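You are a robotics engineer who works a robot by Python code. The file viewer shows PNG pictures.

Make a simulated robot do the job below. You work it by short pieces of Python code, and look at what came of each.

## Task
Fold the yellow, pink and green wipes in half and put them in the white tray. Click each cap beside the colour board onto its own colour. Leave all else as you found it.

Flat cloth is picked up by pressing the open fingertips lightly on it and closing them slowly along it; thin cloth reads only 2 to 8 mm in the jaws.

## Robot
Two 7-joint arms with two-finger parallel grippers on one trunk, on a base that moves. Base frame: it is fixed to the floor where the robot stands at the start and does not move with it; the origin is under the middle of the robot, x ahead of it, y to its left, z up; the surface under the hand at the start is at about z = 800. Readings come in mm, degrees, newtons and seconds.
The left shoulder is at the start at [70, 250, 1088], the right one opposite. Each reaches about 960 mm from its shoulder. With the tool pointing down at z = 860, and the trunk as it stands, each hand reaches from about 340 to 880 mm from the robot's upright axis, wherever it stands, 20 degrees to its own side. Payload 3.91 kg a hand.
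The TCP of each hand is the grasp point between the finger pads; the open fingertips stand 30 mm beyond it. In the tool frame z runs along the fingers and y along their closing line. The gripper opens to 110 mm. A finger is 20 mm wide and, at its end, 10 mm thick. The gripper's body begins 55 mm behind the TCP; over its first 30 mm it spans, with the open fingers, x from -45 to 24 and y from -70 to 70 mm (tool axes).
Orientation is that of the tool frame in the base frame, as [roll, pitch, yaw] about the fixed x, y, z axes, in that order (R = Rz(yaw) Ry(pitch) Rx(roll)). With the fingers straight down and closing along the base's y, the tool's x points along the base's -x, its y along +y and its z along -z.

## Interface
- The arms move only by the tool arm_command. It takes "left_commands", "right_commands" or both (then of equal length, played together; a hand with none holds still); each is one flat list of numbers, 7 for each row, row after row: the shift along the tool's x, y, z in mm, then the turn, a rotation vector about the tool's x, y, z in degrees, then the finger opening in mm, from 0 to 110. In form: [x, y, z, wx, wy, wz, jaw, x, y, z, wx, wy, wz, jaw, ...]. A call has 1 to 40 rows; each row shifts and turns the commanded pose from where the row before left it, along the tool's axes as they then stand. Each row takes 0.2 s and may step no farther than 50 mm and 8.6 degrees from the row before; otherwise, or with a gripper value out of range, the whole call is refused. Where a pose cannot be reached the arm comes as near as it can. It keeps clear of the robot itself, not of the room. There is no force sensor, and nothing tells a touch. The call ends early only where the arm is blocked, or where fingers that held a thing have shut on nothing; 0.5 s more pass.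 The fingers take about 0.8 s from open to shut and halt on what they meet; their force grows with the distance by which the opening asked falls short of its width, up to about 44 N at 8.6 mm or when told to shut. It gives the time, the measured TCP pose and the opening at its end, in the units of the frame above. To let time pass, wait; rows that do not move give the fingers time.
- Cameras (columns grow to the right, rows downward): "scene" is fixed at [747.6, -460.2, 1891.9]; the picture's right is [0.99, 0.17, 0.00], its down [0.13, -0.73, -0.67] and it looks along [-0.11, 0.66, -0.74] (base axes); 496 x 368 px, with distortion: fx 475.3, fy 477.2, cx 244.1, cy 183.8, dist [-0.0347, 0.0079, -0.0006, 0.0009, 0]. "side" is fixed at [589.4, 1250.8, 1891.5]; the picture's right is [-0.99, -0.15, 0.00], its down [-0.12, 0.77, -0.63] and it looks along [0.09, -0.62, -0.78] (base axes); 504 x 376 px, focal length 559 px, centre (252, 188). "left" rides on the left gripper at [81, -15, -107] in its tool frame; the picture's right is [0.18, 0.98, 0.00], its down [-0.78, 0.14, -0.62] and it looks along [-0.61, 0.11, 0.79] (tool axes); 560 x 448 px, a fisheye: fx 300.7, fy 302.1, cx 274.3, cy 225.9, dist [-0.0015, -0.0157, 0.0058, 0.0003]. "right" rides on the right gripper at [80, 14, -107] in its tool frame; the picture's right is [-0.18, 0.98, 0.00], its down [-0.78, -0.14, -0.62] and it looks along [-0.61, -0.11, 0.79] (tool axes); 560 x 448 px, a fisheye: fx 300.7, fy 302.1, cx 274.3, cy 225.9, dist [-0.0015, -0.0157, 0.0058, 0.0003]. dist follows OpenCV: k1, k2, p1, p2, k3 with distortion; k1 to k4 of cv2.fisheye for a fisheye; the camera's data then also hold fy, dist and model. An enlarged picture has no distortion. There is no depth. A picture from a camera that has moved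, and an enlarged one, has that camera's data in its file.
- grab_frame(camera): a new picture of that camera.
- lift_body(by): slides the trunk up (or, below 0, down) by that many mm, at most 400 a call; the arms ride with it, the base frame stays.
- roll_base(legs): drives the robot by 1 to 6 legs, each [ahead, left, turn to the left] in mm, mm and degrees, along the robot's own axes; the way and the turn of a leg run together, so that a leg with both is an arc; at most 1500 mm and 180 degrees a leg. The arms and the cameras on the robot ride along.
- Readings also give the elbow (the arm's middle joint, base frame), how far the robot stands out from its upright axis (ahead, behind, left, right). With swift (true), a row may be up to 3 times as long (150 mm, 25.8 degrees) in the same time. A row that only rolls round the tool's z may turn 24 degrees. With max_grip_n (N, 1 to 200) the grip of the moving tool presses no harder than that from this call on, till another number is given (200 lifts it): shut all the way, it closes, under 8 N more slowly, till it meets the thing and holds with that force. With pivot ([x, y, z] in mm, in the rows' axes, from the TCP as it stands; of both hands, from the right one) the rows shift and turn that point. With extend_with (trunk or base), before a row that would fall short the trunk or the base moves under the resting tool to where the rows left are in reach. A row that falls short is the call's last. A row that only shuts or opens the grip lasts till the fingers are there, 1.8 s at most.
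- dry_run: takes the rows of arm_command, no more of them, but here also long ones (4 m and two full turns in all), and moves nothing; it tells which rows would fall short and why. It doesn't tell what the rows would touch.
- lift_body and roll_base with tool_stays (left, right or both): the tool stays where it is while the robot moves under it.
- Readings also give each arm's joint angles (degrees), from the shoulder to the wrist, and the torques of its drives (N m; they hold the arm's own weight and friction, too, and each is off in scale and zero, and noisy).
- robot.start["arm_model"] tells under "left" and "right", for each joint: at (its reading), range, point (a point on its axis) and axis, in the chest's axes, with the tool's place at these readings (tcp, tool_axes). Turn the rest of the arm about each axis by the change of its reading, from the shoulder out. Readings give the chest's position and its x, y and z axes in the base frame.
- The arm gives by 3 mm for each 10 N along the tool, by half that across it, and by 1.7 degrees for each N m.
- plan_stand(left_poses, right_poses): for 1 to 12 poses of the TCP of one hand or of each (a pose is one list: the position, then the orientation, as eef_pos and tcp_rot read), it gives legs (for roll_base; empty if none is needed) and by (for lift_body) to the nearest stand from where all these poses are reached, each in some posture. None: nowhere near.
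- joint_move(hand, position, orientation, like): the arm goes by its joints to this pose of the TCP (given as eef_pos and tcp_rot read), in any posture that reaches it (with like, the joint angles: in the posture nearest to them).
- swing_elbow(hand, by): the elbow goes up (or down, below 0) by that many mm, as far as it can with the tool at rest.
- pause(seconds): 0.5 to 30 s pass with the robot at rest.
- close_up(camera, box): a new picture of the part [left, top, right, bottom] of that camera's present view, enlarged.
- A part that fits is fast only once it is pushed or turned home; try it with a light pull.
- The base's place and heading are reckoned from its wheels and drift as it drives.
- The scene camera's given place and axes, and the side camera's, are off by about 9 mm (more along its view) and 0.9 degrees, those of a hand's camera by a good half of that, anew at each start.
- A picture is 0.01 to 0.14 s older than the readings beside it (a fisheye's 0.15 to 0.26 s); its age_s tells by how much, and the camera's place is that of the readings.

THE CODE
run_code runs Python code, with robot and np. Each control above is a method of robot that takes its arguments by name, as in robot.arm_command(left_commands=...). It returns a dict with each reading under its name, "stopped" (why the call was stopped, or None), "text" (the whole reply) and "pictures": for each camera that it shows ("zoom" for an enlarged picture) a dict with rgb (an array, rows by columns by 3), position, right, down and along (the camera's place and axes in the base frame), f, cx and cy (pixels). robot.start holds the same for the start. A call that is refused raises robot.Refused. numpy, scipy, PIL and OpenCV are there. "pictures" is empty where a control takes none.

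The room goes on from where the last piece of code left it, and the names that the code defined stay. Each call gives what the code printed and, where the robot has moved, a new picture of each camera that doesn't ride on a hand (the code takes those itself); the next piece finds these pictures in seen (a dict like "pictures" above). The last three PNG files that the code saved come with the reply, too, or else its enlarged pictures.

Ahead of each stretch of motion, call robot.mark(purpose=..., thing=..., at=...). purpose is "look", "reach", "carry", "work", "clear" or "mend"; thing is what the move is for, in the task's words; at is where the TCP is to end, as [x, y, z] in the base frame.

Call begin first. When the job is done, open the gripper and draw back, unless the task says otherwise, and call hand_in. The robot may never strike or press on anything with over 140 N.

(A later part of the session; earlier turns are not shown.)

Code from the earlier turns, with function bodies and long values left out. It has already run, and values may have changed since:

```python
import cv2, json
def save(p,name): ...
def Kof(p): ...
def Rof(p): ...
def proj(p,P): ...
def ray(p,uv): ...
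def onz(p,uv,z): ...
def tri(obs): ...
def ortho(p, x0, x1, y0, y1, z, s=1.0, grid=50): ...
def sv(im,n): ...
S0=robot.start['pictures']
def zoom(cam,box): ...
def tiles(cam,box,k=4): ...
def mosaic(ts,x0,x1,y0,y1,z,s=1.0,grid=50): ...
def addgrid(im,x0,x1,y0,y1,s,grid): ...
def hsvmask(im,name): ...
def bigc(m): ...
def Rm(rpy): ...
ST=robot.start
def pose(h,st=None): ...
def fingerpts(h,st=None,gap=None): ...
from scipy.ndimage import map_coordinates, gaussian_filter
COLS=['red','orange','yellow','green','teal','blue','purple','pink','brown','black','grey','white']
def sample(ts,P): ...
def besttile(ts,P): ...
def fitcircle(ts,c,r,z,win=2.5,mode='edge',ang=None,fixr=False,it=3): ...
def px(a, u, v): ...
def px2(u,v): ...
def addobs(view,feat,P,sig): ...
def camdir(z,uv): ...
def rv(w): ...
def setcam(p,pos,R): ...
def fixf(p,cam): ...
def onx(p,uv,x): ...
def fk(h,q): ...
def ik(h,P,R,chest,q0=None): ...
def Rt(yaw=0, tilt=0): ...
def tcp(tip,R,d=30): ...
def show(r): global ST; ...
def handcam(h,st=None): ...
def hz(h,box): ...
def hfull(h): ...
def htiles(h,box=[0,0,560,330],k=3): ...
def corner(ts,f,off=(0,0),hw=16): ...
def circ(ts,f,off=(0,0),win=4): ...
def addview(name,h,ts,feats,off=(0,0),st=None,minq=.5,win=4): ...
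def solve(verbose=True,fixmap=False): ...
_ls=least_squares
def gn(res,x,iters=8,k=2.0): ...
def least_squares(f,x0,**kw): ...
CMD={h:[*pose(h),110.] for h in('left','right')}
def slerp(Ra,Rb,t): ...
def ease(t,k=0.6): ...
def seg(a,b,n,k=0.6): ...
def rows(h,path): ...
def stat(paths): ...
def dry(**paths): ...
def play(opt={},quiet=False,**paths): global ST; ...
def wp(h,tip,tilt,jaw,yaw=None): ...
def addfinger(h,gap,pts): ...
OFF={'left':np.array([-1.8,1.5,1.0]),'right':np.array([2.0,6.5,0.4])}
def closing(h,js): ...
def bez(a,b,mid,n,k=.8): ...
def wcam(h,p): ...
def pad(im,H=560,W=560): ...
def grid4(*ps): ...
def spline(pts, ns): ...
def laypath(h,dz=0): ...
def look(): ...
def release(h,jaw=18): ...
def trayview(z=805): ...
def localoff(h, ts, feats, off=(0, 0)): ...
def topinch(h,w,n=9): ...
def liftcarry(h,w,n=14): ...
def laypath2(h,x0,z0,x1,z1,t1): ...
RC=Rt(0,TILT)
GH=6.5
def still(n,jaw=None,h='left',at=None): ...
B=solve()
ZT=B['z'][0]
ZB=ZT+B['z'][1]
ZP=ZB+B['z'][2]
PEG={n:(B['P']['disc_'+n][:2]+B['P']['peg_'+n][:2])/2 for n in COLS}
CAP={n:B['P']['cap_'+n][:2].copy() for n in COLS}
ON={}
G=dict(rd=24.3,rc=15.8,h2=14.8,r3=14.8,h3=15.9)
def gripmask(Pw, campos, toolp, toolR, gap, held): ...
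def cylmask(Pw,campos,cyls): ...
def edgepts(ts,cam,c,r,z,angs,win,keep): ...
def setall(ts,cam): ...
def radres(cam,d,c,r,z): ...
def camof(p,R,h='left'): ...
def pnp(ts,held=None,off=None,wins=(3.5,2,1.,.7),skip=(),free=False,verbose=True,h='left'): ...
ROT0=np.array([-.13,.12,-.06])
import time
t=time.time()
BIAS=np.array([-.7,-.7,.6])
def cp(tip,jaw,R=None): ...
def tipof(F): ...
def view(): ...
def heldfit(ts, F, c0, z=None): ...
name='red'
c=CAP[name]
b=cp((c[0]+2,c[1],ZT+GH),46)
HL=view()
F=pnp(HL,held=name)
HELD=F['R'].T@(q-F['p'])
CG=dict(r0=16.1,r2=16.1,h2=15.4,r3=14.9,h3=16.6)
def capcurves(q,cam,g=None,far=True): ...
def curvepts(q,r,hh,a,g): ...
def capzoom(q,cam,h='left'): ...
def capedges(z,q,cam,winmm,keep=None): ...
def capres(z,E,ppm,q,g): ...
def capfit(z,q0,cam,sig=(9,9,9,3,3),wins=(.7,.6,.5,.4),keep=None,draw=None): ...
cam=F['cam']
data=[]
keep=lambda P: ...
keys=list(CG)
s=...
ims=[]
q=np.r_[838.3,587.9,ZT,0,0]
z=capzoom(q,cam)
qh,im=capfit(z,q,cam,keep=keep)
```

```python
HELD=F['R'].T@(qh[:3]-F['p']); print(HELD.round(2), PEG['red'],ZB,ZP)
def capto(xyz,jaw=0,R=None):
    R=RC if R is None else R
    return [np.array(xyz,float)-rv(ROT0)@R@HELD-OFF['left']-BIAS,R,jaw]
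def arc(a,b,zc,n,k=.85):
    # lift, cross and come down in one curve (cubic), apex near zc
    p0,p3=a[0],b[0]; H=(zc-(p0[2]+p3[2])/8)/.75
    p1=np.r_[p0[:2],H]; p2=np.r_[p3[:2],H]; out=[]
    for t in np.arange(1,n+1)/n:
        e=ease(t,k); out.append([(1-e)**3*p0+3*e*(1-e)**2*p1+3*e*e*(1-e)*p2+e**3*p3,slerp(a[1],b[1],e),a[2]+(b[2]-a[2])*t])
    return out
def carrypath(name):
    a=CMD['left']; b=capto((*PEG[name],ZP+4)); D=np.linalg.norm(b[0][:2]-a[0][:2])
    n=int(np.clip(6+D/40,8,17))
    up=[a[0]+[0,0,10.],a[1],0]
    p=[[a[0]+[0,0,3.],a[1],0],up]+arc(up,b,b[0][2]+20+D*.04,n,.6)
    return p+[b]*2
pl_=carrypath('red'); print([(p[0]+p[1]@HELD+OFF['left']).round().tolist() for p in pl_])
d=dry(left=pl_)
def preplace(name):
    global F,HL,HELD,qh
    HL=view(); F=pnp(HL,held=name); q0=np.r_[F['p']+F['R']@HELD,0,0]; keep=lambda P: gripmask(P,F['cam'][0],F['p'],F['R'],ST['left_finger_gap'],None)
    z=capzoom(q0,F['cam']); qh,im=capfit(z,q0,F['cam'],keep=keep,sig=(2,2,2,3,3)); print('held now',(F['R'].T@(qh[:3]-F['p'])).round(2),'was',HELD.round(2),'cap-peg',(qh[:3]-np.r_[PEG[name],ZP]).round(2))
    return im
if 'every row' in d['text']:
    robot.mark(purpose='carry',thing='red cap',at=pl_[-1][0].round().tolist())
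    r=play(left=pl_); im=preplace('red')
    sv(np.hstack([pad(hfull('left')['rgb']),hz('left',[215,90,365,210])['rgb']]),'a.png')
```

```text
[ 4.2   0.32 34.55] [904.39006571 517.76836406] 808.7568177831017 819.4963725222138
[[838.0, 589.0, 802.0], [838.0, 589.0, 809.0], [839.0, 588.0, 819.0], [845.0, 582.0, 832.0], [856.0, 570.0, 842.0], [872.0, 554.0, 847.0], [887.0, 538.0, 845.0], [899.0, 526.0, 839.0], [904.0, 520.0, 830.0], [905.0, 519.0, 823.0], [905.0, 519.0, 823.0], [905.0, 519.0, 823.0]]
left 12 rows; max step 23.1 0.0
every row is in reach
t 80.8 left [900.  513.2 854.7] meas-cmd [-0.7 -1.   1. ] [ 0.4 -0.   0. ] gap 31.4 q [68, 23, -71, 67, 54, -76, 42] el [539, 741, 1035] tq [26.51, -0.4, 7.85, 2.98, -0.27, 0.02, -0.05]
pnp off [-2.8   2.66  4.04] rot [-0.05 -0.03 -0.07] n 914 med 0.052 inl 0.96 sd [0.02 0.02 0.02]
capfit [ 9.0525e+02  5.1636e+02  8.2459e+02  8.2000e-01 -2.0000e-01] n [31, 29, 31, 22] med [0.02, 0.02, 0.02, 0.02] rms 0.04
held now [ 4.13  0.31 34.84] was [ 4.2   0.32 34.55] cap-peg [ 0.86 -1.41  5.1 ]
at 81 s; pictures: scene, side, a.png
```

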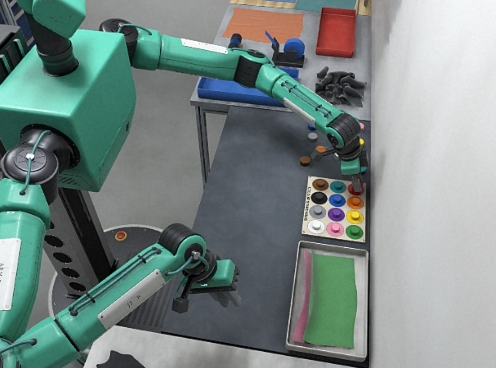

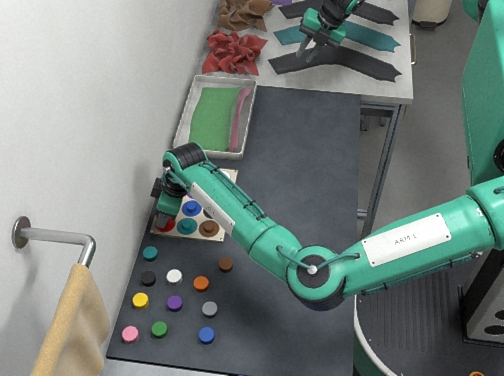

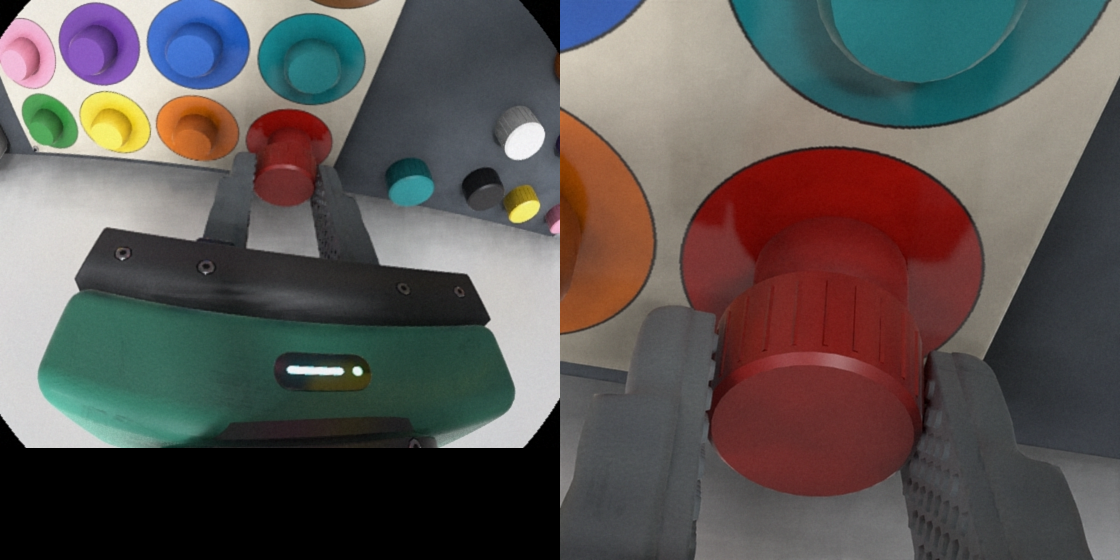

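```python
robot.mark(purpose='work',thing='red cap',at=(CMD['left'][0]+[0,0,-16]).round().tolist())
err=qh[:3]-np.r_[PEG['red'],ZP]; m0=pose('left')[0]; ZHOME=m0[2]-(qh[2]-ZB); print('told z with the cap on the board',ZHOME)
a=CMD['left']; base=a[0]-np.r_[err[0]-.15,err[1],0]
def lv(dz,jaw=0): return [base+[0,0,dz],a[1],jaw]
tot=qh[2]-ZB
r=play(left=[lv(-2),lv(-4.5),lv(-8),lv(-12),lv(-tot),lv(-tot)])
def chk(name):
    im=preplace(name); print('cap bottom above board',round(qh[2]-ZB,2),'told-home',round(pose('left')[0][2]-ZHOME,2)); return im
im=chk('red'); sv(hz('left',[215,90,365,210])['rgb'],'a.png')
```

```text
told z with the cap on the board 838.8651045861828
t 82.1 left [899.3 514.1 840.3] meas-cmd [-0.7 -1.5  2.5] [ 0.3 -0.1  0. ] gap 31.4 q [67, 23, -71, 67, 54, -75, 42] el [537, 741, 1028] tq [24.65, -0.03, 5.97, 2.87, -0.3, -0.24, -0.08]
pnp off [-3.05  3.65  4.36] rot [-0.01  0.09 -0.04] n 849 med 0.054 inl 0.97 sd [0.02 0.02 0.02]
capfit [ 9.0432e+02  5.1824e+02  8.1050e+02  8.0000e-01 -2.1000e-01] n [31, 29, 31, 22] med [0.02, 0.02, 0.02, 0.02] rms 0.04
held now [ 4.11  0.33 34.86] was [ 4.2   0.32 34.55] cap-peg [-0.07  0.47 -9.  ]
cap bottom above board 1.74 told-home 1.43
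at 82 s; pictures: scene, side, a.png
```

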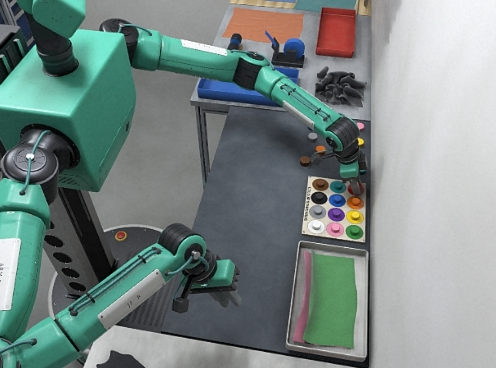

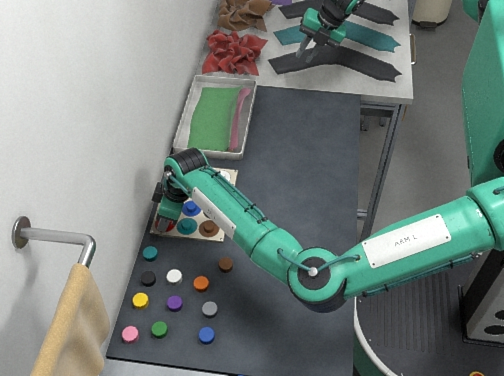

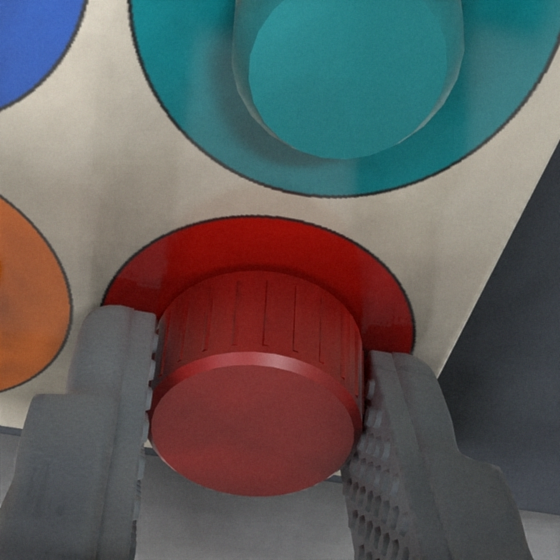

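```python
r=play(left=[lv(-tot-2),lv(-tot-4),lv(-tot-5),lv(-tot-5)])
im=chk('red'); sv(hz('left',[215,90,365,210])['rgb'],'a.png')
```

```text
t 83.0 left [899.3 513.7 838.9] meas-cmd [-0.7 -1.9  6.1] [ 0.1 -0.3  0. ] gap 31.4 q [67, 23, -71, 66, 54, -75, 42] el [537, 740, 1027] tq [19.47, 0.96, 3.83, 1.3, 0.0, -0.63, -0.07]
pnp off [-2.91  3.73  4.41] rot [ 0.11 -0.06 -0.07] n 836 med 0.054 inl 0.97 sd [0.02 0.02 0.02]
capfit [ 9.0474e+02  5.1789e+02  8.0913e+02  7.2000e-01 -5.5000e-01] n [31, 29, 31, 22] med [0.02, 0.02, 0.02, -0.0] rms 0.05
held now [ 4.07  0.34 34.95] was [ 4.2   0.32 34.55] cap-peg [  0.35   0.12 -10.37]
cap bottom above board 0.37 told-home 0.03
at 83 s; pictures: scene, side, a.png
```

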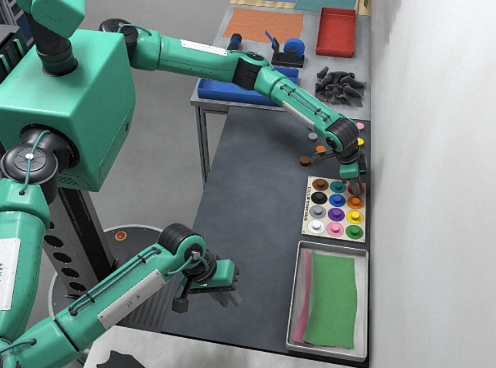

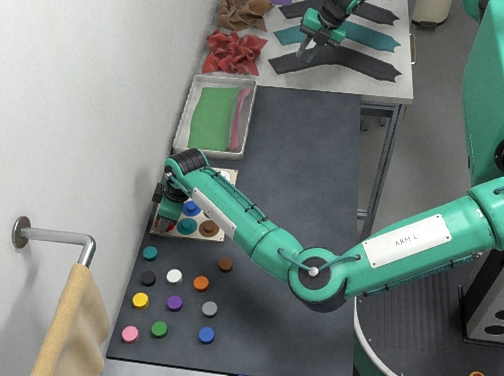

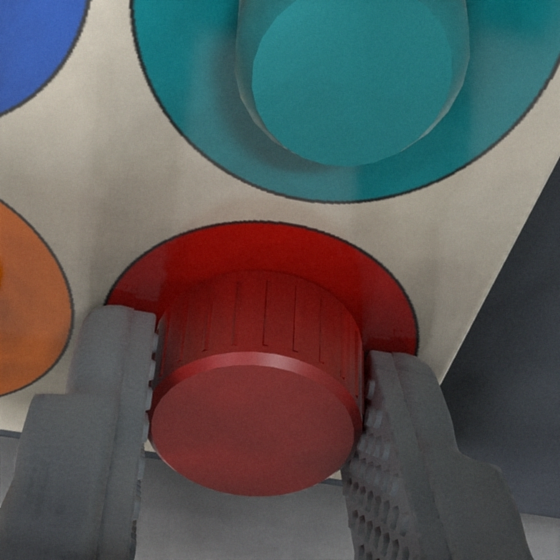

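```python
zc=pose('left')[0][2]-base[2]
r=play(left=[lv(zc-2),lv(zc+.5),lv(zc+2.0),lv(zc+2.0),lv(zc+2.0)])
im=chk('red')
sv(hz('left',[215,90,365,210])['rgb'],'a.png')
```

```text
t 84.1 left [899.5 513.9 839. ] meas-cmd [-0.5 -1.7 -1.9] [-0.3  0.1 -0. ] gap 31.0 q [67, 23, -71, 67, 54, -75, 42] el [536, 741, 1027] tq [28.01, 1.62, 7.82, 2.76, -0.84, -0.36, -0.19]
pnp off [-2.83  3.74  4.29] rot [ 0.06 -0.03 -0.02] n 837 med 0.054 inl 0.97 sd [0.02 0.02 0.02]
capfit [ 9.0475e+02  5.1786e+02  8.0903e+02  3.0000e-01 -1.4000e-01] n [31, 28, 30, 22] med [0.02, 0.02, 0.02, 0.02] rms 0.05
held now [ 4.08  0.35 34.96] was [ 4.2   0.32 34.55] cap-peg [  0.36   0.09 -10.47]
cap bottom above board 0.27 told-home 0.13
at 84 s; pictures: scene, side, a.png
```

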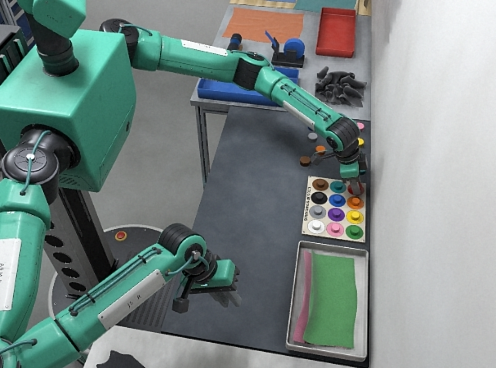

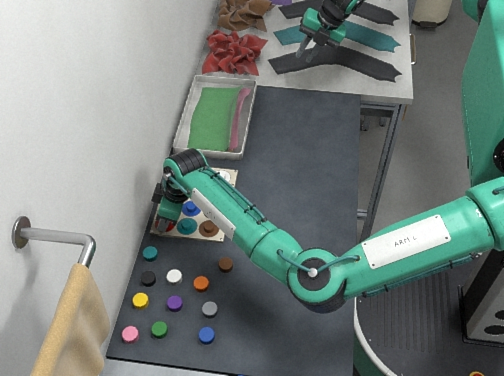

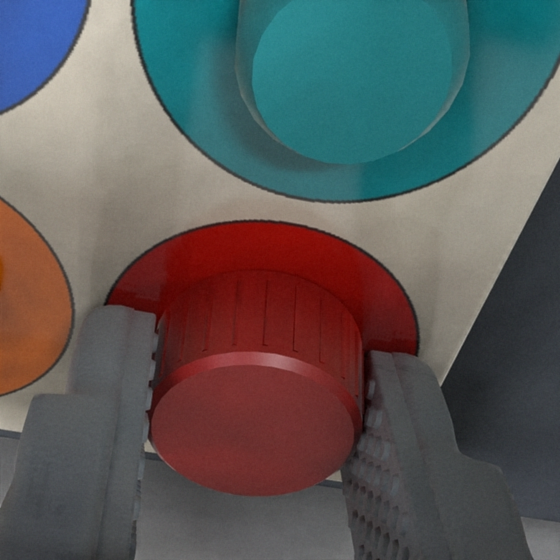

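```python
OFFS=[(np.array([837,587.]),np.array([-3.4,3.9,3.25])),(np.array([904,517.]),np.array([-2.9,3.4,4.2])),(np.array([600,800.]),np.array([-2.1,3.3,0.5]))]
def offat(xy):
    w=np.array([1/(np.linalg.norm(p-xy)**2+30**2)**1.5 for p,o in OFFS]); return (w[:,None]*np.array([o for p,o in OFFS])).sum(0)/w.sum()
def placed(name):
    ON[name]=True; CAP.pop(name,None)
def leave():
    a=CMD['left']; p=a[0]
    return [[p,a[1],41],[p+[0,0,2.],a[1],41],[p+[0,0,11.],a[1],41]]
def pick(name,prev):
    global F,HL,HELD,qh
    c=CAP[name]; OFF['left']=offat(c)
    robot.mark(purpose='clear',thing=prev+' cap',at=(CMD['left'][0]+[0,0,11]).round().tolist()) if False else None
    lv_=leave(); a=lv_[-1]
    b=cp((c[0]+2,c[1],ZT+GH),46); b1=[b[0]+[0,0,16.],b[1],46]; D=np.linalg.norm(b[0][:2]-a[0][:2]); n=int(np.clip(6+D/42,8,17))
    path=lv_+arc(a,b1,a[0][2]+22+D*.04,n,.6)+[[b[0]+[0,0,6.],b[1],46],[b[0]+[0,0,1.],b[1],46],b,[b[0],b[1],0],[b[0],b[1],0]]
    d=robot.dry_run(left_commands=rows('left',path)); assert 'every row' in d['text'],d['text']
    robot.mark(purpose='reach',thing=name+' cap',at=b[0].round().tolist())
    r=play(left=path,opt=dict(max_grip_n=30)); assert not r['stopped']
    return grasped(name)
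def grasped(name):
    global F,HL,HELD,qh
    c=CAP[name]; HELD=np.array([4.1,.3,35.]); HL=view()
    try:
        F=pnp(HL,held=name); good=F['n']>120 and F['inl']>.8
    except Exception as e: print('pnp failed',e); good=False
    if good: OFFS.append((c.copy(),F['off'].copy()))
    else:
        p,R=pose('left'); p=p+OFF['left']; R=rv(ROT0)@R; F=dict(p=p,R=R,cam=camof(p,R),off=OFF['left']); setall(HL,F['cam'])
    print('tip',(tipof(F)-np.r_[c,ZT]).round(2))
    q=heldfit(HL,F,F['p'][:2]+(F['R']@HELD)[:2],z=ZT+.5); keep=lambda P: gripmask(P,F['cam'][0],F['p'],F['R'],ST['left_finger_gap'],None)
    q0=np.r_[q,0,0]; z=capzoom(q0,F['cam']); qh,im=capfit(z,q0,F['cam'],keep=keep,sig=(3,3,3,3,3)); HELD=F['R'].T@(qh[:3]-F['p']); print('HELD',HELD.round(2),'z over table',round(qh[2]-ZT,2))
    assert 29<ST['left_finger_gap']<34
    return im
placed('red')
im=pick('orange','red')
sv(np.hstack([pad(hfull('left')['rgb']),im]),'a.png')
```

```text
t 89.5 left [782.3 660.3 831.1] meas-cmd [-0.4 -1.   1. ] [-0.2  0.1  0. ] gap 31.0 q [59, 50, -69, 94, 56, -73, 44] el [427, 895, 1031] tq [20.82, 3.57, 8.01, 2.84, -0.47, -0.1, 0.01]
pnp off [-3.46  4.51  2.67] rot [-0.12  0.07 -0.04] n 368 med 0.059 inl 0.99 sd [0.04 0.04 0.03]
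tip [1.98 0.29 6.34]
cap at [786.93 664.91] n 41 34 res 0.06 0.16 inl 1.0
capfit [ 7.8654e+02  6.6475e+02  8.0017e+02 -4.8000e-01  7.0000e-02] n [30, 28, 30, 22] med [0.02, 0.02, -0.03, 0.02] rms 0.04
HELD [ 4.16  0.12 34.22] z over table 0.96
at 90 s; pictures: scene, side, a.png
```

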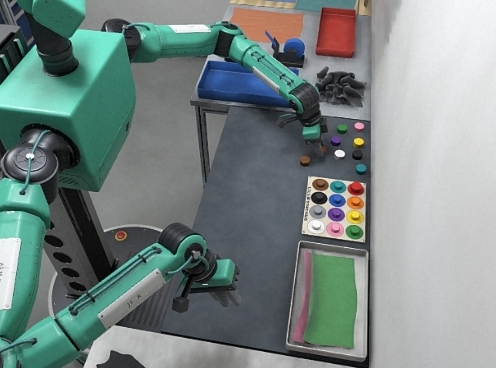

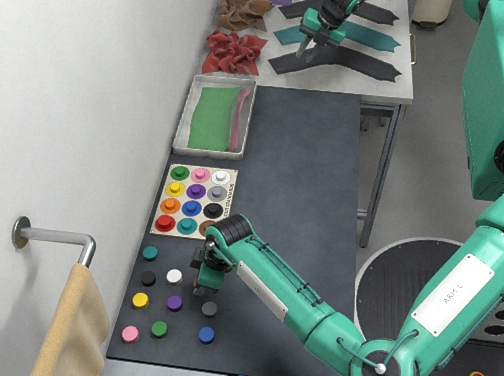

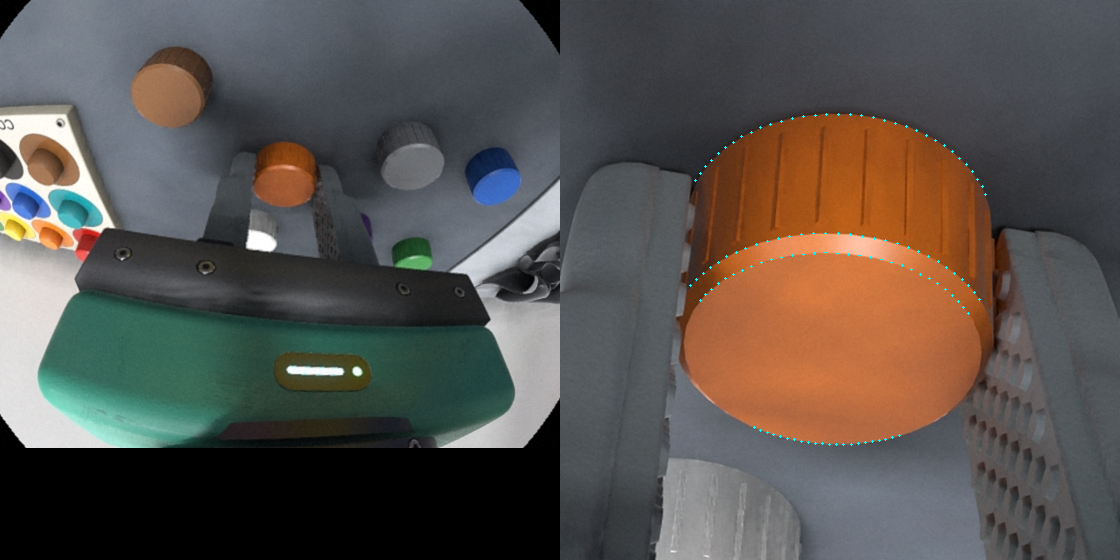

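```python
def carry(name):
    OFF['left']=offat(PEG[name]); pl_=carrypath(name)
    d=robot.dry_run(left_commands=rows('left',pl_)); assert 'every row' in d['text'],d['text']
    robot.mark(purpose='carry',thing=name+' cap',at=pl_[-1][0].round().tolist())
    r=play(left=pl_); assert not r['stopped'] and r['left_finger_gap']>29
    im=preplace(name); assert F['inl']>.8; OFFS.append((PEG[name].copy(),F['off']+[0,.4,0])); return im
def press(name,over=6.0):
    global ZHOME,base,HELD
    err=qh[:3]-np.r_[PEG[name],ZP]; assert np.abs(err[:2]).max()<4 and 1.5<err[2]<8 and np.abs(qh[3:]).max()<3.5,(err,qh)
    HELD=F['R'].T@(qh[:3]-F['p']); m0=pose('left')[0]; tot=qh[2]-ZB-.3; ZHOME=m0[2]-tot
    a=CMD['left']; base=a[0]-np.r_[err[0]-.25,err[1]*.85,0]
    lv=lambda dz:[base+[0,0,dz],a[1],0]
    robot.mark(purpose='work',thing=name+' cap',at=(base+[0,0,-tot]).round().tolist())
    r=play(left=[lv(-1.5),lv(-4),lv(-8),lv(-12),lv(-tot-1),lv(-tot-over+1.5),lv(-tot-over),lv(-tot-over)]); assert not r['stopped']
    return chk(name)
def pull(name):
    assert qh[2]-ZB<.9,'not home'
    a=CMD['left']; z0=pose('left')[0][2]; lv=lambda dz:[np.r_[a[0][:2],z0+dz],a[1],0]
    r=play(left=[lv(-2),lv(.7),lv(2),lv(2)]); im=chk(name); rise=pose('left')[0][2]-z0
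    ok=qh[2]-ZB<.9 and rise<.8; print(name,'rise under pull',round(rise,2),'HOLDS' if ok else 'LOOSE')
    assert ok; placed(name); return im
def place(name):
    i1=carry(name); i2=press(name); i3=pull(name)
    return np.hstack([i1,i3,pad(hfull('left')['rgb'])])
sv(place('orange'),'a.png')
```

```text
t 93.3 left [900.6 461.8 853.4] meas-cmd [ 0.1 -0.3  1. ] [0.3 0.  0.1] gap 31.0 q [69, 18, -72, 64, 53, -77, 45] el [552, 705, 1034] tq [28.07, -1.09, 7.4, 3.03, -0.34, 0.01, -0.07]
pnp off [-3.88  2.79  4.24] rot [-0.04 -0.02 -0.12] n 824 med 0.052 inl 0.94 sd [0.02 0.02 0.02]
capfit [ 9.0457e+02  4.6496e+02  8.2404e+02  1.7000e-01 -1.0000e-01] n [30, 28, 30, 22] med [0.01, 0.02, 0.02, 0.02] rms 0.04
held now [ 4.13  0.23 34.26] was [ 4.16  0.12 34.22] cap-peg [-0.02  0.07  4.54]
t 95.0 left [899.8 460.4 838.2] meas-cmd [-1.  -1.6  6.8] [ 0.2 -0.2  0.1] gap 31.0 q [68, 17, -72, 63, 52, -76, 45] el [549, 702, 1026] tq [20.41, -1.04, 4.15, 1.24, 0.03, -0.45, -0.04]
pnp off [-2.76  4.59  5.39] rot [ 0.03 -0.18 -0.07] n 768 med 0.051 inl 0.94 sd [0.02 0.02 0.02]
capfit [ 9.0518e+02  4.6528e+02  8.0990e+02  7.0000e-02 -4.2000e-01] n [30, 28, 30, 22] med [0.02, 0.02, -0.0, 0.02] rms 0.04
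held now [ 4.1   0.16 34.42] was [ 4.13  0.23 34.26] cap-peg [ 0.58  0.39 -9.59]
cap bottom above board 1.15 told-home -0.22
Traceback (most recent call last):
  File "code52", line 26, in <module>
    sv(place('orange'),'a.png')
       ~~~~~^^^^^^^^^^
  File "code52", line 24, in place
    i1=carry(name); i2=press(name); i3=pull(name)
                                       ~~~~^^^^^^
  File "code52", line 18, in pull
    assert qh[2]-ZB<.9,'not home'
           ^^^^^^^^^^^
AssertionError: not home
at 95 s; pictures: scene, side, 491_zoom.png, 492_zoom.png, 493_zoom.png
```

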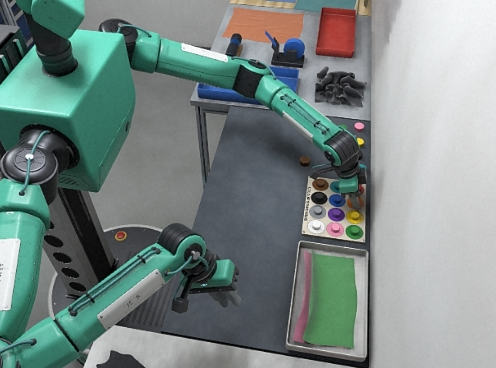

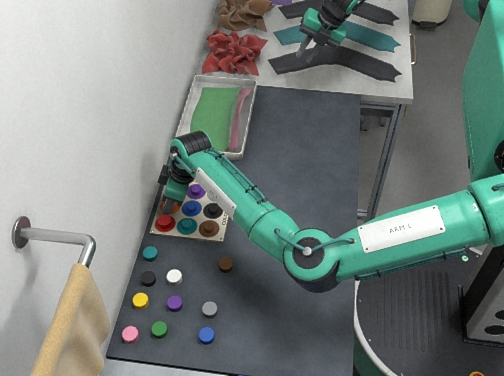

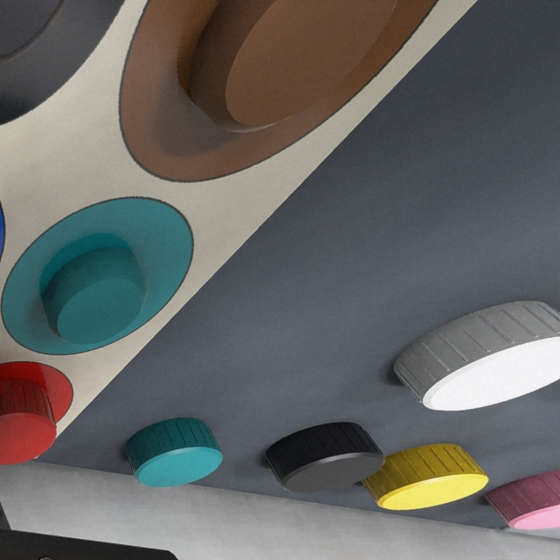

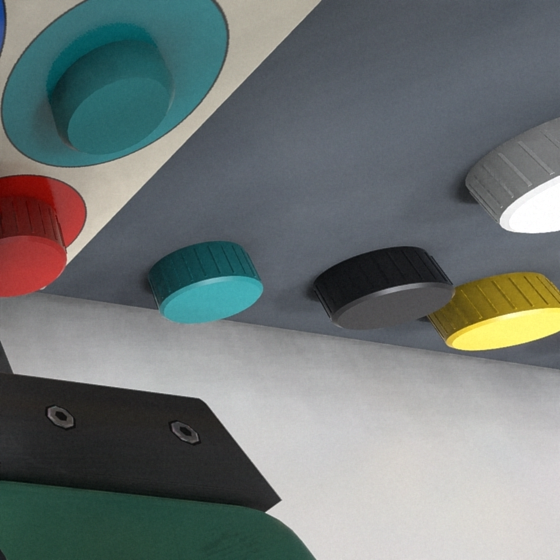

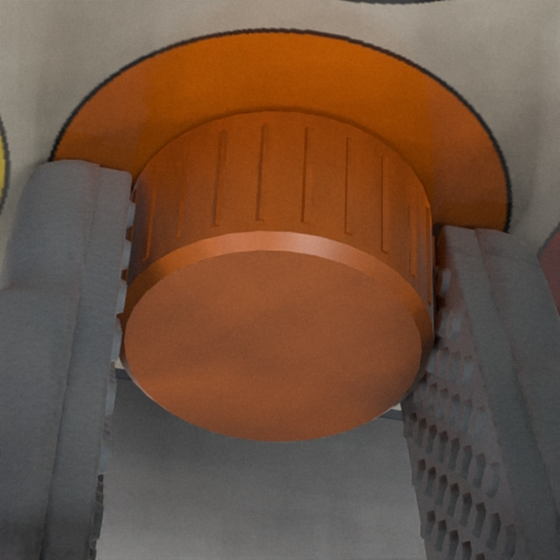

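```python
ST=robot.pause(seconds=0.5); im=chk('orange')
if qh[2]-ZB<.9: im=pull('orange')
sv(im,'a.png')
```

```text
pnp off [-3.04  4.3   4.66] rot [ 0.01 -0.03 -0.  ] n 766 med 0.051 inl 0.94 sd [0.02 0.02 0.02]
capfit [ 9.0492e+02  4.6495e+02  8.0903e+02 -1.0000e-02 -1.5000e-01] n [30, 28, 30, 22] med [0.0, 0.02, 0.02, 0.02] rms 0.06
held now [ 4.13  0.18 34.53] was [ 4.13  0.23 34.26] cap-peg [  0.33   0.06 -10.47]
cap bottom above board 0.27 told-home -0.22
t 96.4 left [900.  460.3 838.3] meas-cmd [-0.8 -1.7 -1.9] [ 0.5 -0.   0.1] gap 31.0 q [68, 17, -72, 64, 52, -76, 45] el [550, 702, 1027] tq [30.8, -0.91, 8.58, 3.13, -0.68, -0.01, -0.09]
pnp off [-3.01  4.36  4.64] rot [-0.11 -0.06 -0.05] n 768 med 0.05 inl 0.95 sd [0.02 0.02 0.02]
capfit [ 9.0480e+02  4.6490e+02  8.0914e+02 -2.7000e-01  2.1000e-01] n [30, 28, 30, 22] med [-0.02, 0.02, -0.0, 0.02] rms 0.06
held now [4.250e+00 2.000e-02 3.444e+01] was [ 4.13  0.23 34.26] cap-peg [ 2.100e-01  1.000e-02 -1.036e+01]
cap bottom above board 0.38 told-home -0.12
orange rise under pull 0.1 HOLDS
at 96 s; pictures: scene, side, a.png
```

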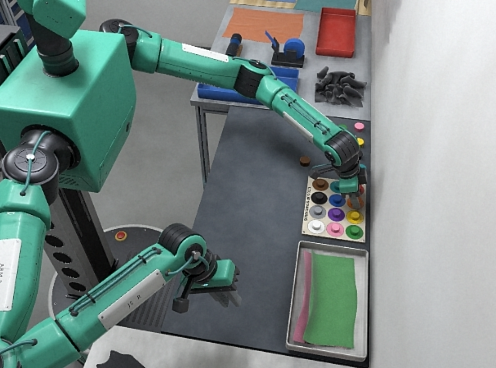

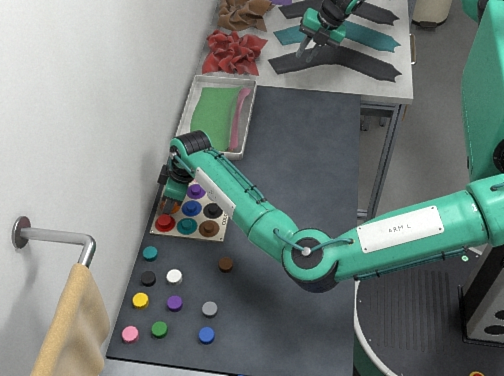

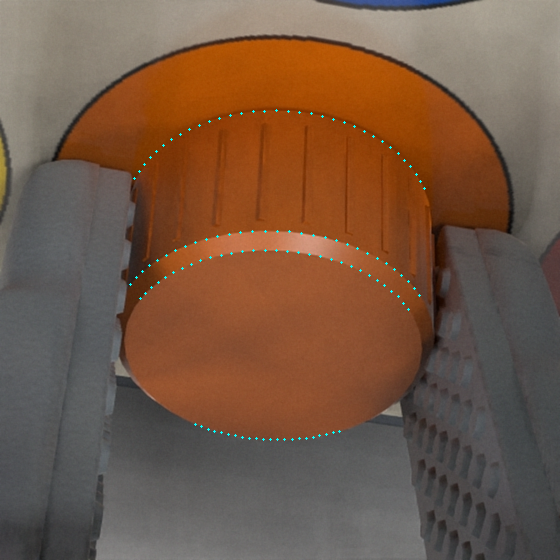

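```python
def press(name,over=7.5):
    global ZHOME,base,HELD
    err=qh[:3]-np.r_[PEG[name],ZP]; assert np.abs(err[:2]).max()<4 and 1.5<err[2]<8 and np.abs(qh[3:]).max()<3.5,(err,qh)
    HELD=F['R'].T@(qh[:3]-F['p']); m0=pose('left')[0]; tot=qh[2]-ZB-.3; ZHOME=m0[2]-tot
    a=CMD['left']; base=a[0]-np.r_[err[0]-.1,err[1]*.85,0]
    lv=lambda dz:[base+[0,0,dz],a[1],0]
    robot.mark(purpose='work',thing=name+' cap',at=(base+[0,0,-tot]).round().tolist())
    r=play(left=[lv(-1.5),lv(-4),lv(-8),lv(-12.5),lv(-tot-2),lv(-tot-over+1.5),lv(-tot-over),lv(-tot-over),lv(-tot-over)]); assert not r['stopped']
    return chk(name)
i0=pick('yellow','orange')
sv(np.hstack([pad(hfull('left')['rgb']),i0]),'a.png')
sv(place('yellow'),'b.png')
```

```text
t 102.4 left [903.6 718.8 831.5] meas-cmd [ 0.2 -0.6  1.3] [ 0.1  0.3 -0.1] gap 31.4 q [66, 39, -68, 63, 63, -69, 23] el [486, 839, 1038] tq [25.46, 2.2, 7.03, 2.82, -0.37, -0.07, -0.01]
pnp off [-2.36  2.27  3.88] rot [-0.12 -0.03 -0.1 ] n 361 med 0.059 inl 0.99 sd [0.04 0.03 0.04]
tip [ 3.7  -1.68  7.93]
cap at [907.39 721.27] n 46 34 res -0.0 0.0 inl 0.99
capfit [9.0764e+02 7.2132e+02 7.9949e+02 6.0000e-02 9.0000e-02] n [33, 29, 31, 22] med [0.01, 0.01, 0.01, 0.01] rms 0.05
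HELD [ 6.09  0.29 35.95] z over table 0.28
t 105.9 left [902.1 408.  855.6] meas-cmd [-0.6 -1.4  1. ] [ 0.1 -0.1 -0.2] gap 31.4 q [70, 12, -73, 60, 52, -77, 47] el [562, 662, 1038] tq [27.46, -2.58, 6.97, 3.11, -0.33, -0.11, -0.08]
pnp off [-2.8   4.63  4.08] rot [ 0.06 -0.03  0.03] n 739 med 0.057 inl 0.95 sd [0.03 0.02 0.03]
capfit [ 9.0614e+02  4.1296e+02  8.2389e+02  2.2000e-01 -3.1000e-01] n [33, 29, 31, 22] med [-0.02, 0.02, 0.02, 0.02] rms 0.05
held now [ 5.89  0.25 35.96] was [ 6.09  0.29 35.95] cap-peg [1.35 0.84 4.39]
t 107.8 left [901.2 407.6 840.5] meas-cmd [-0.2 -1.1  8.2] [ 0.2 -0.4 -0.1] gap 31.4 q [69, 11, -73, 59, 51, -76, 47] el [560, 659, 1030] tq [18.16, -3.39, 2.53, 1.84, 0.72, -0.55, -0.01]
pnp off [-3.19  4.19  4.39] rot [-0.03 -0.06 -0.02] n 681 med 0.053 inl 0.95 sd [0.03 0.02 0.03]
capfit [ 9.0470e+02  4.1201e+02  8.0933e+02  5.0000e-02 -4.1000e-01] n [32, 29, 31, 22] med [0.03, -0.02, -0.02, 0.01] rms 0.09
held now [ 6.16  0.14 35.64] was [ 5.89  0.25 35.96] cap-peg [ -0.09  -0.1  -10.16]
cap bottom above board 0.58 told-home -0.27
t 108.7 left [901.4 407.6 840.6] meas-cmd [-0.  -1.1 -1.9] [ 0.1 -0.  -0.1] gap 31.4 q [69, 11, -73, 59, 51, -76, 47] el [560, 660, 1030] tq [29.03, -4.14, 7.83, 4.9, -0.04, 0.04, 0.0]
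pnp off [-3.18  4.23  4.33] rot [ 0.01 -0.07 -0.12] n 683 med 0.053 inl 0.95 sd [0.03 0.02 0.03]
capfit [ 9.0468e+02  4.1186e+02  8.0937e+02 -2.5000e-01 -4.0000e-02] n [33, 29, 30, 22] med [-0.02, -0.02, -0.02, 0.02] rms 0.11
held now [ 6.130e+00 -2.000e-02  3.562e+01] was [ 5.89  0.25 35.96] cap-peg [ -0.11  -0.26 -10.12]
cap bottom above board 0.62 told-home -0.17
yellow rise under pull 0.1 HOLDS
at 109 s; pictures: scene, side, a.png, b.png
```

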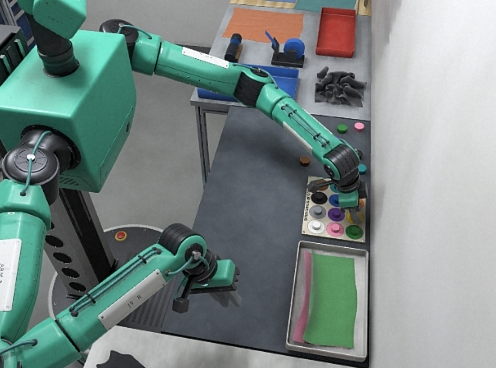

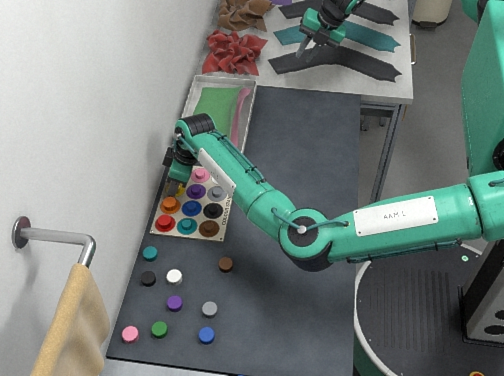

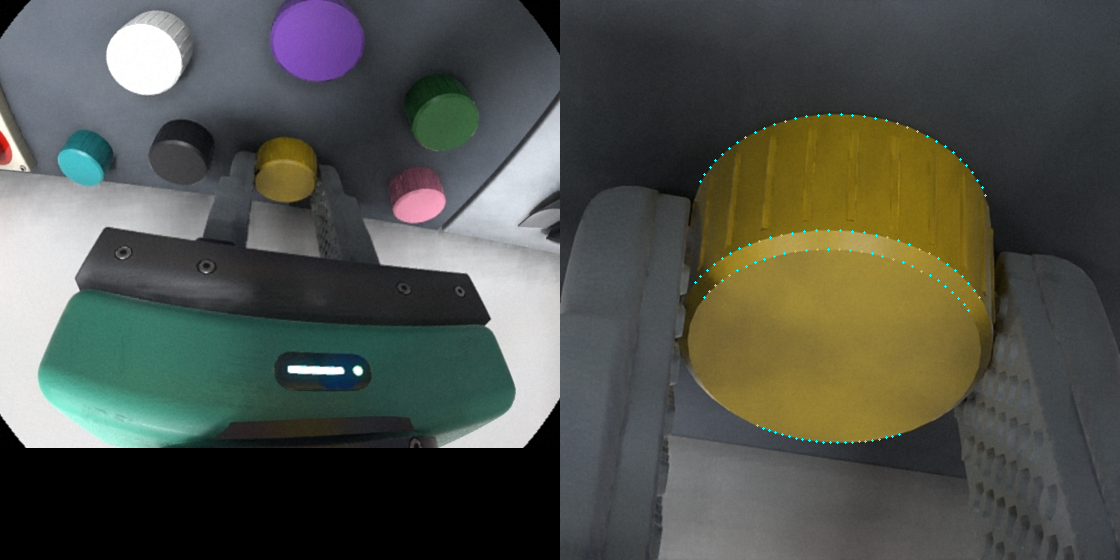

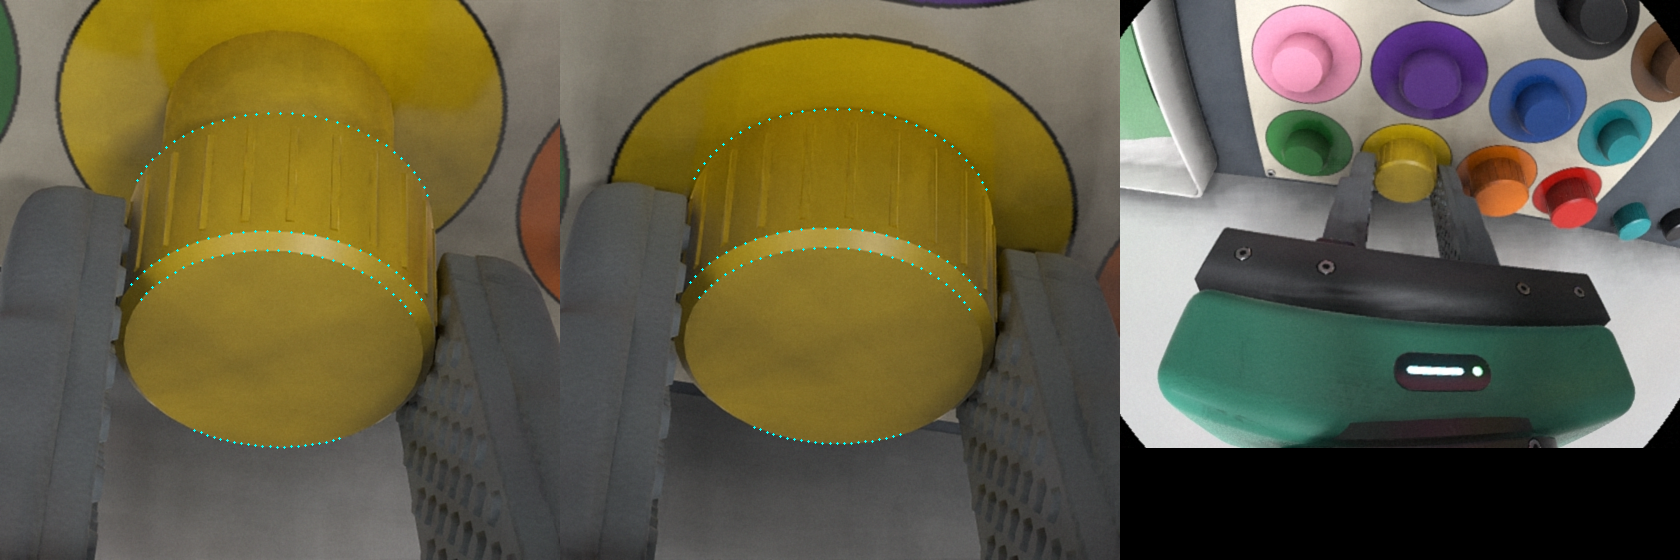

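```python
i0=pick('green','yellow')
sv(np.hstack([pad(hfull('left')['rgb']),i0]),'a.png')
sv(place('green'),'b.png')
```

```text
Traceback (most recent call last):
  File "code55", line 2, in <module>
    i0=pick('green','yellow')
  File "code51", line 19, in pick
    r=play(left=path,opt=dict(max_grip_n=30)); assert not r['stopped']
  File "code17", line 20, in play
    r=robot.arm_command(**{h+'_commands':rows(h,p) for h,p in paths.items()},**opt); ST=r
Refused: row 10 steps farther than a row can; nothing moved
at 109 s; pictures: scene, side
```

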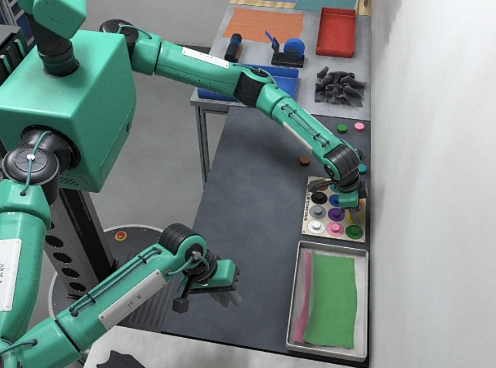

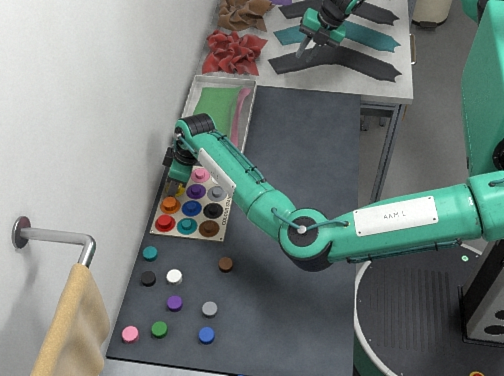

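```python
_arc=arc
def arc(a,b,zc,n,k=.85):
    while True:
        p=_arc(a,b,zc,n,k); P=np.array([a[0]]+[q[0] for q in p])
        if np.linalg.norm(np.diff(P,axis=0),axis=1).max()<47: return p
        n+=1
i0=pick('green','yellow')
sv(np.hstack([pad(hfull('left')['rgb']),i0]),'a.png')
sv(place('green'),'b.png')
```

```text
t 114.7 left [845.4 778.  830.5] meas-cmd [-0.6 -0.9  0.7] [ 0.3 -0.  -0.1] gap 31.4 q [61, 51, -66, 76, 64, -68, 24] el [428, 899, 1042] tq [22.48, 5.23, 8.72, 2.04, -0.26, 0.0, -0.08]
pnp off [-2.75  2.23  2.89] rot [-0.22  0.02 -0.05] n 241 med 0.063 inl 0.92 sd [0.06 0.04 0.07]
tip [ 2.   -0.86  5.99]
cap at [850.77 780.51] n 41 34 res -0.0 0.05 inl 0.93
capfit [8.5088e+02 7.8049e+02 7.9963e+02 5.0000e-02 1.4000e-01] n [30, 29, 30, 22] med [0.02, 0.01, -0.01, 0.02] rms 0.04
HELD [ 3.8   0.24 34.54] z over table 0.42
t 119.8 left [898.9 354.3 853.2] meas-cmd [-1.6 -0.8  0.6] [ 0.1  0.2 -0.1] gap 31.4 q [71, 5, -73, 55, 51, -77, 49] el [566, 616, 1040] tq [27.38, -3.0, 6.33, 3.6, -0.43, -0.03, 0.06]
pnp off [-2.79  3.83  4.68] rot [ 0.04 -0.13 -0.1 ] n 658 med 0.056 inl 0.92 sd [0.04 0.02 0.05]
capfit [9.0447e+02 3.5835e+02 8.2414e+02 9.0000e-02 2.2000e-01] n [30, 28, 30, 22] med [0.02, -0.0, -0.0, 0.02] rms 0.05
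held now [ 3.65  0.17 34.56] was [ 3.8   0.24 34.54] cap-peg [-0.51 -0.87  4.64]
t 121.7 left [899.5 354.3 838. ] meas-cmd [-1.6 -1.5  8. ] [-0.  -0.3 -0.2] gap 31.4 q [70, 4, -73, 53, 50, -75, 48] el [564, 613, 1032] tq [18.19, -2.33, 2.07, 0.85, 0.45, -0.88, -0.04]
pnp off [-2.86  4.8   4.72] rot [-0.06 -0.13 -0.06] n 608 med 0.052 inl 0.91 sd [0.04 0.02 0.05]
capfit [ 9.0434e+02  3.5892e+02  8.0979e+02 -4.3000e-01  2.0000e-01] n [30, 28, 30, 22] med [0.08, -0.01, -0.0, 0.02] rms 0.09
held now [ 4.28 -0.11 33.54] was [ 3.65  0.17 34.56] cap-peg [-0.64 -0.31 -9.71]
cap bottom above board 1.03 told-home -0.12
Traceback (most recent call last):
  File "code56", line 10, in <module>
    sv(place('green'),'b.png')
       ~~~~~^^^^^^^^^
  File "code52", line 24, in place
    i1=carry(name); i2=press(name); i3=pull(name)
                                       ~~~~^^^^^^
  File "code52", line 18, in pull
    assert qh[2]-ZB<.9,'not home'
           ^^^^^^^^^^^
AssertionError: not home
at 122 s; pictures: scene, side, a.png
```

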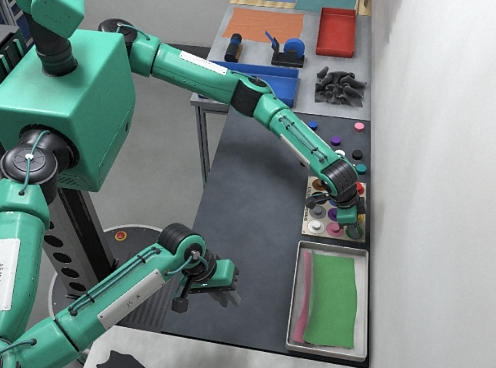

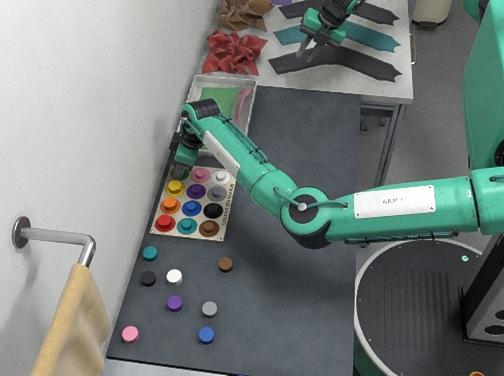

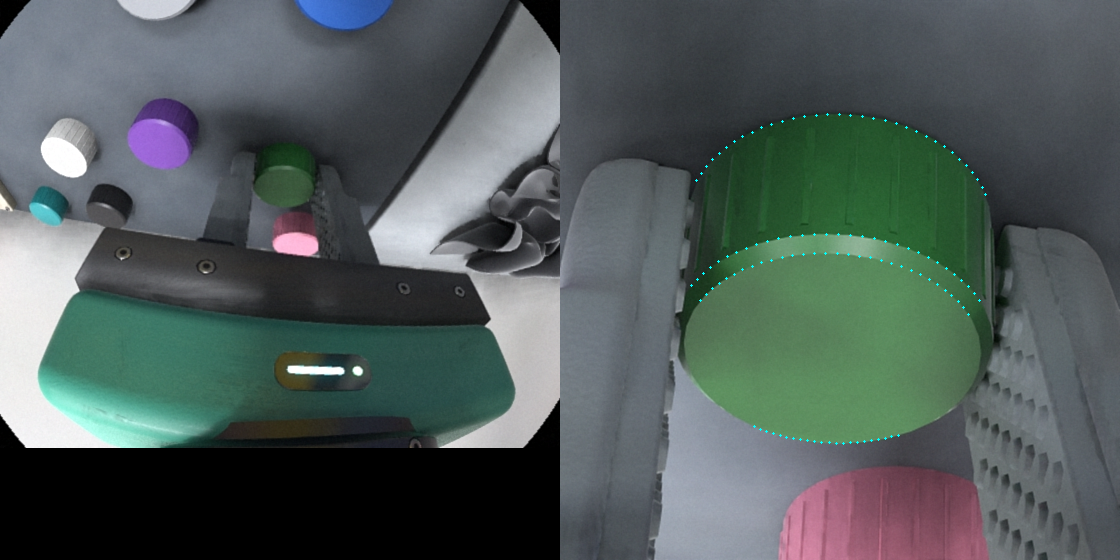

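```python
def chk(name):
    global F,HL,qh
    HL=view(); F=pnp(HL,held=name); q=F['p']+F['R']@HELD; keep=lambda P: gripmask(P,F['cam'][0],F['p'],F['R'],ST['left_finger_gap'],None)
    print('cap from grip - peg',(q-np.r_[PEG[name],ZB]).round(2))
    q0=np.r_[PEG[name]+[.3,.05],q[2],0,0]; z=capzoom(q0,F['cam']); qh,im=capfit(z,q0,F['cam'],keep=keep,sig=(.02,.5,3,3,3))
    print('cap bottom above board',round(qh[2]-ZB,2),'told-home',round(pose('left')[0][2]-ZHOME,2)); return im
i1=chk('green'); i2=pull('green'); sv(np.hstack([i1,i2]),'a.png')
```

```text
pnp off [-2.85  4.8   4.71] rot [-0.06 -0.13 -0.06] n 608 med 0.054 inl 0.91 sd [0.04 0.02 0.05]
cap from grip - peg [ 0.32 -0.04  0.29]
capfit [ 9.0528e+02  3.5916e+02  8.0907e+02 -2.2000e-01 -2.0000e-01] n [30, 28, 30, 22] med [0.03, -0.03, -0.0, 0.01] rms 0.1
cap bottom above board 0.31 told-home -0.12
t 122.6 left [899.7 354.3 838.1] meas-cmd [-1.4 -1.5 -1.9] [-0.1  0.  -0.2] gap 31.4 q [70, 5, -73, 54, 50, -76, 49] el [564, 614, 1031] tq [30.33, -1.79, 7.36, 3.81, -0.97, -0.37, -0.04]
pnp off [-2.93  4.8   4.68] rot [ 0.02 -0.15 -0.06] n 608 med 0.053 inl 0.91 sd [0.04 0.02 0.05]
cap from grip - peg [ 0.27 -0.05  0.31]
capfit [ 9.0528e+02  3.5913e+02  8.0908e+02 -2.0000e-01  1.4000e-01] n [30, 28, 30, 22] med [0.02, -0.02, -0.0, 0.03] rms 0.07
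cap bottom above board 0.32 told-home -0.02
green rise under pull 0.1 HOLDS
at 123 s; pictures: scene, side, a.png
```

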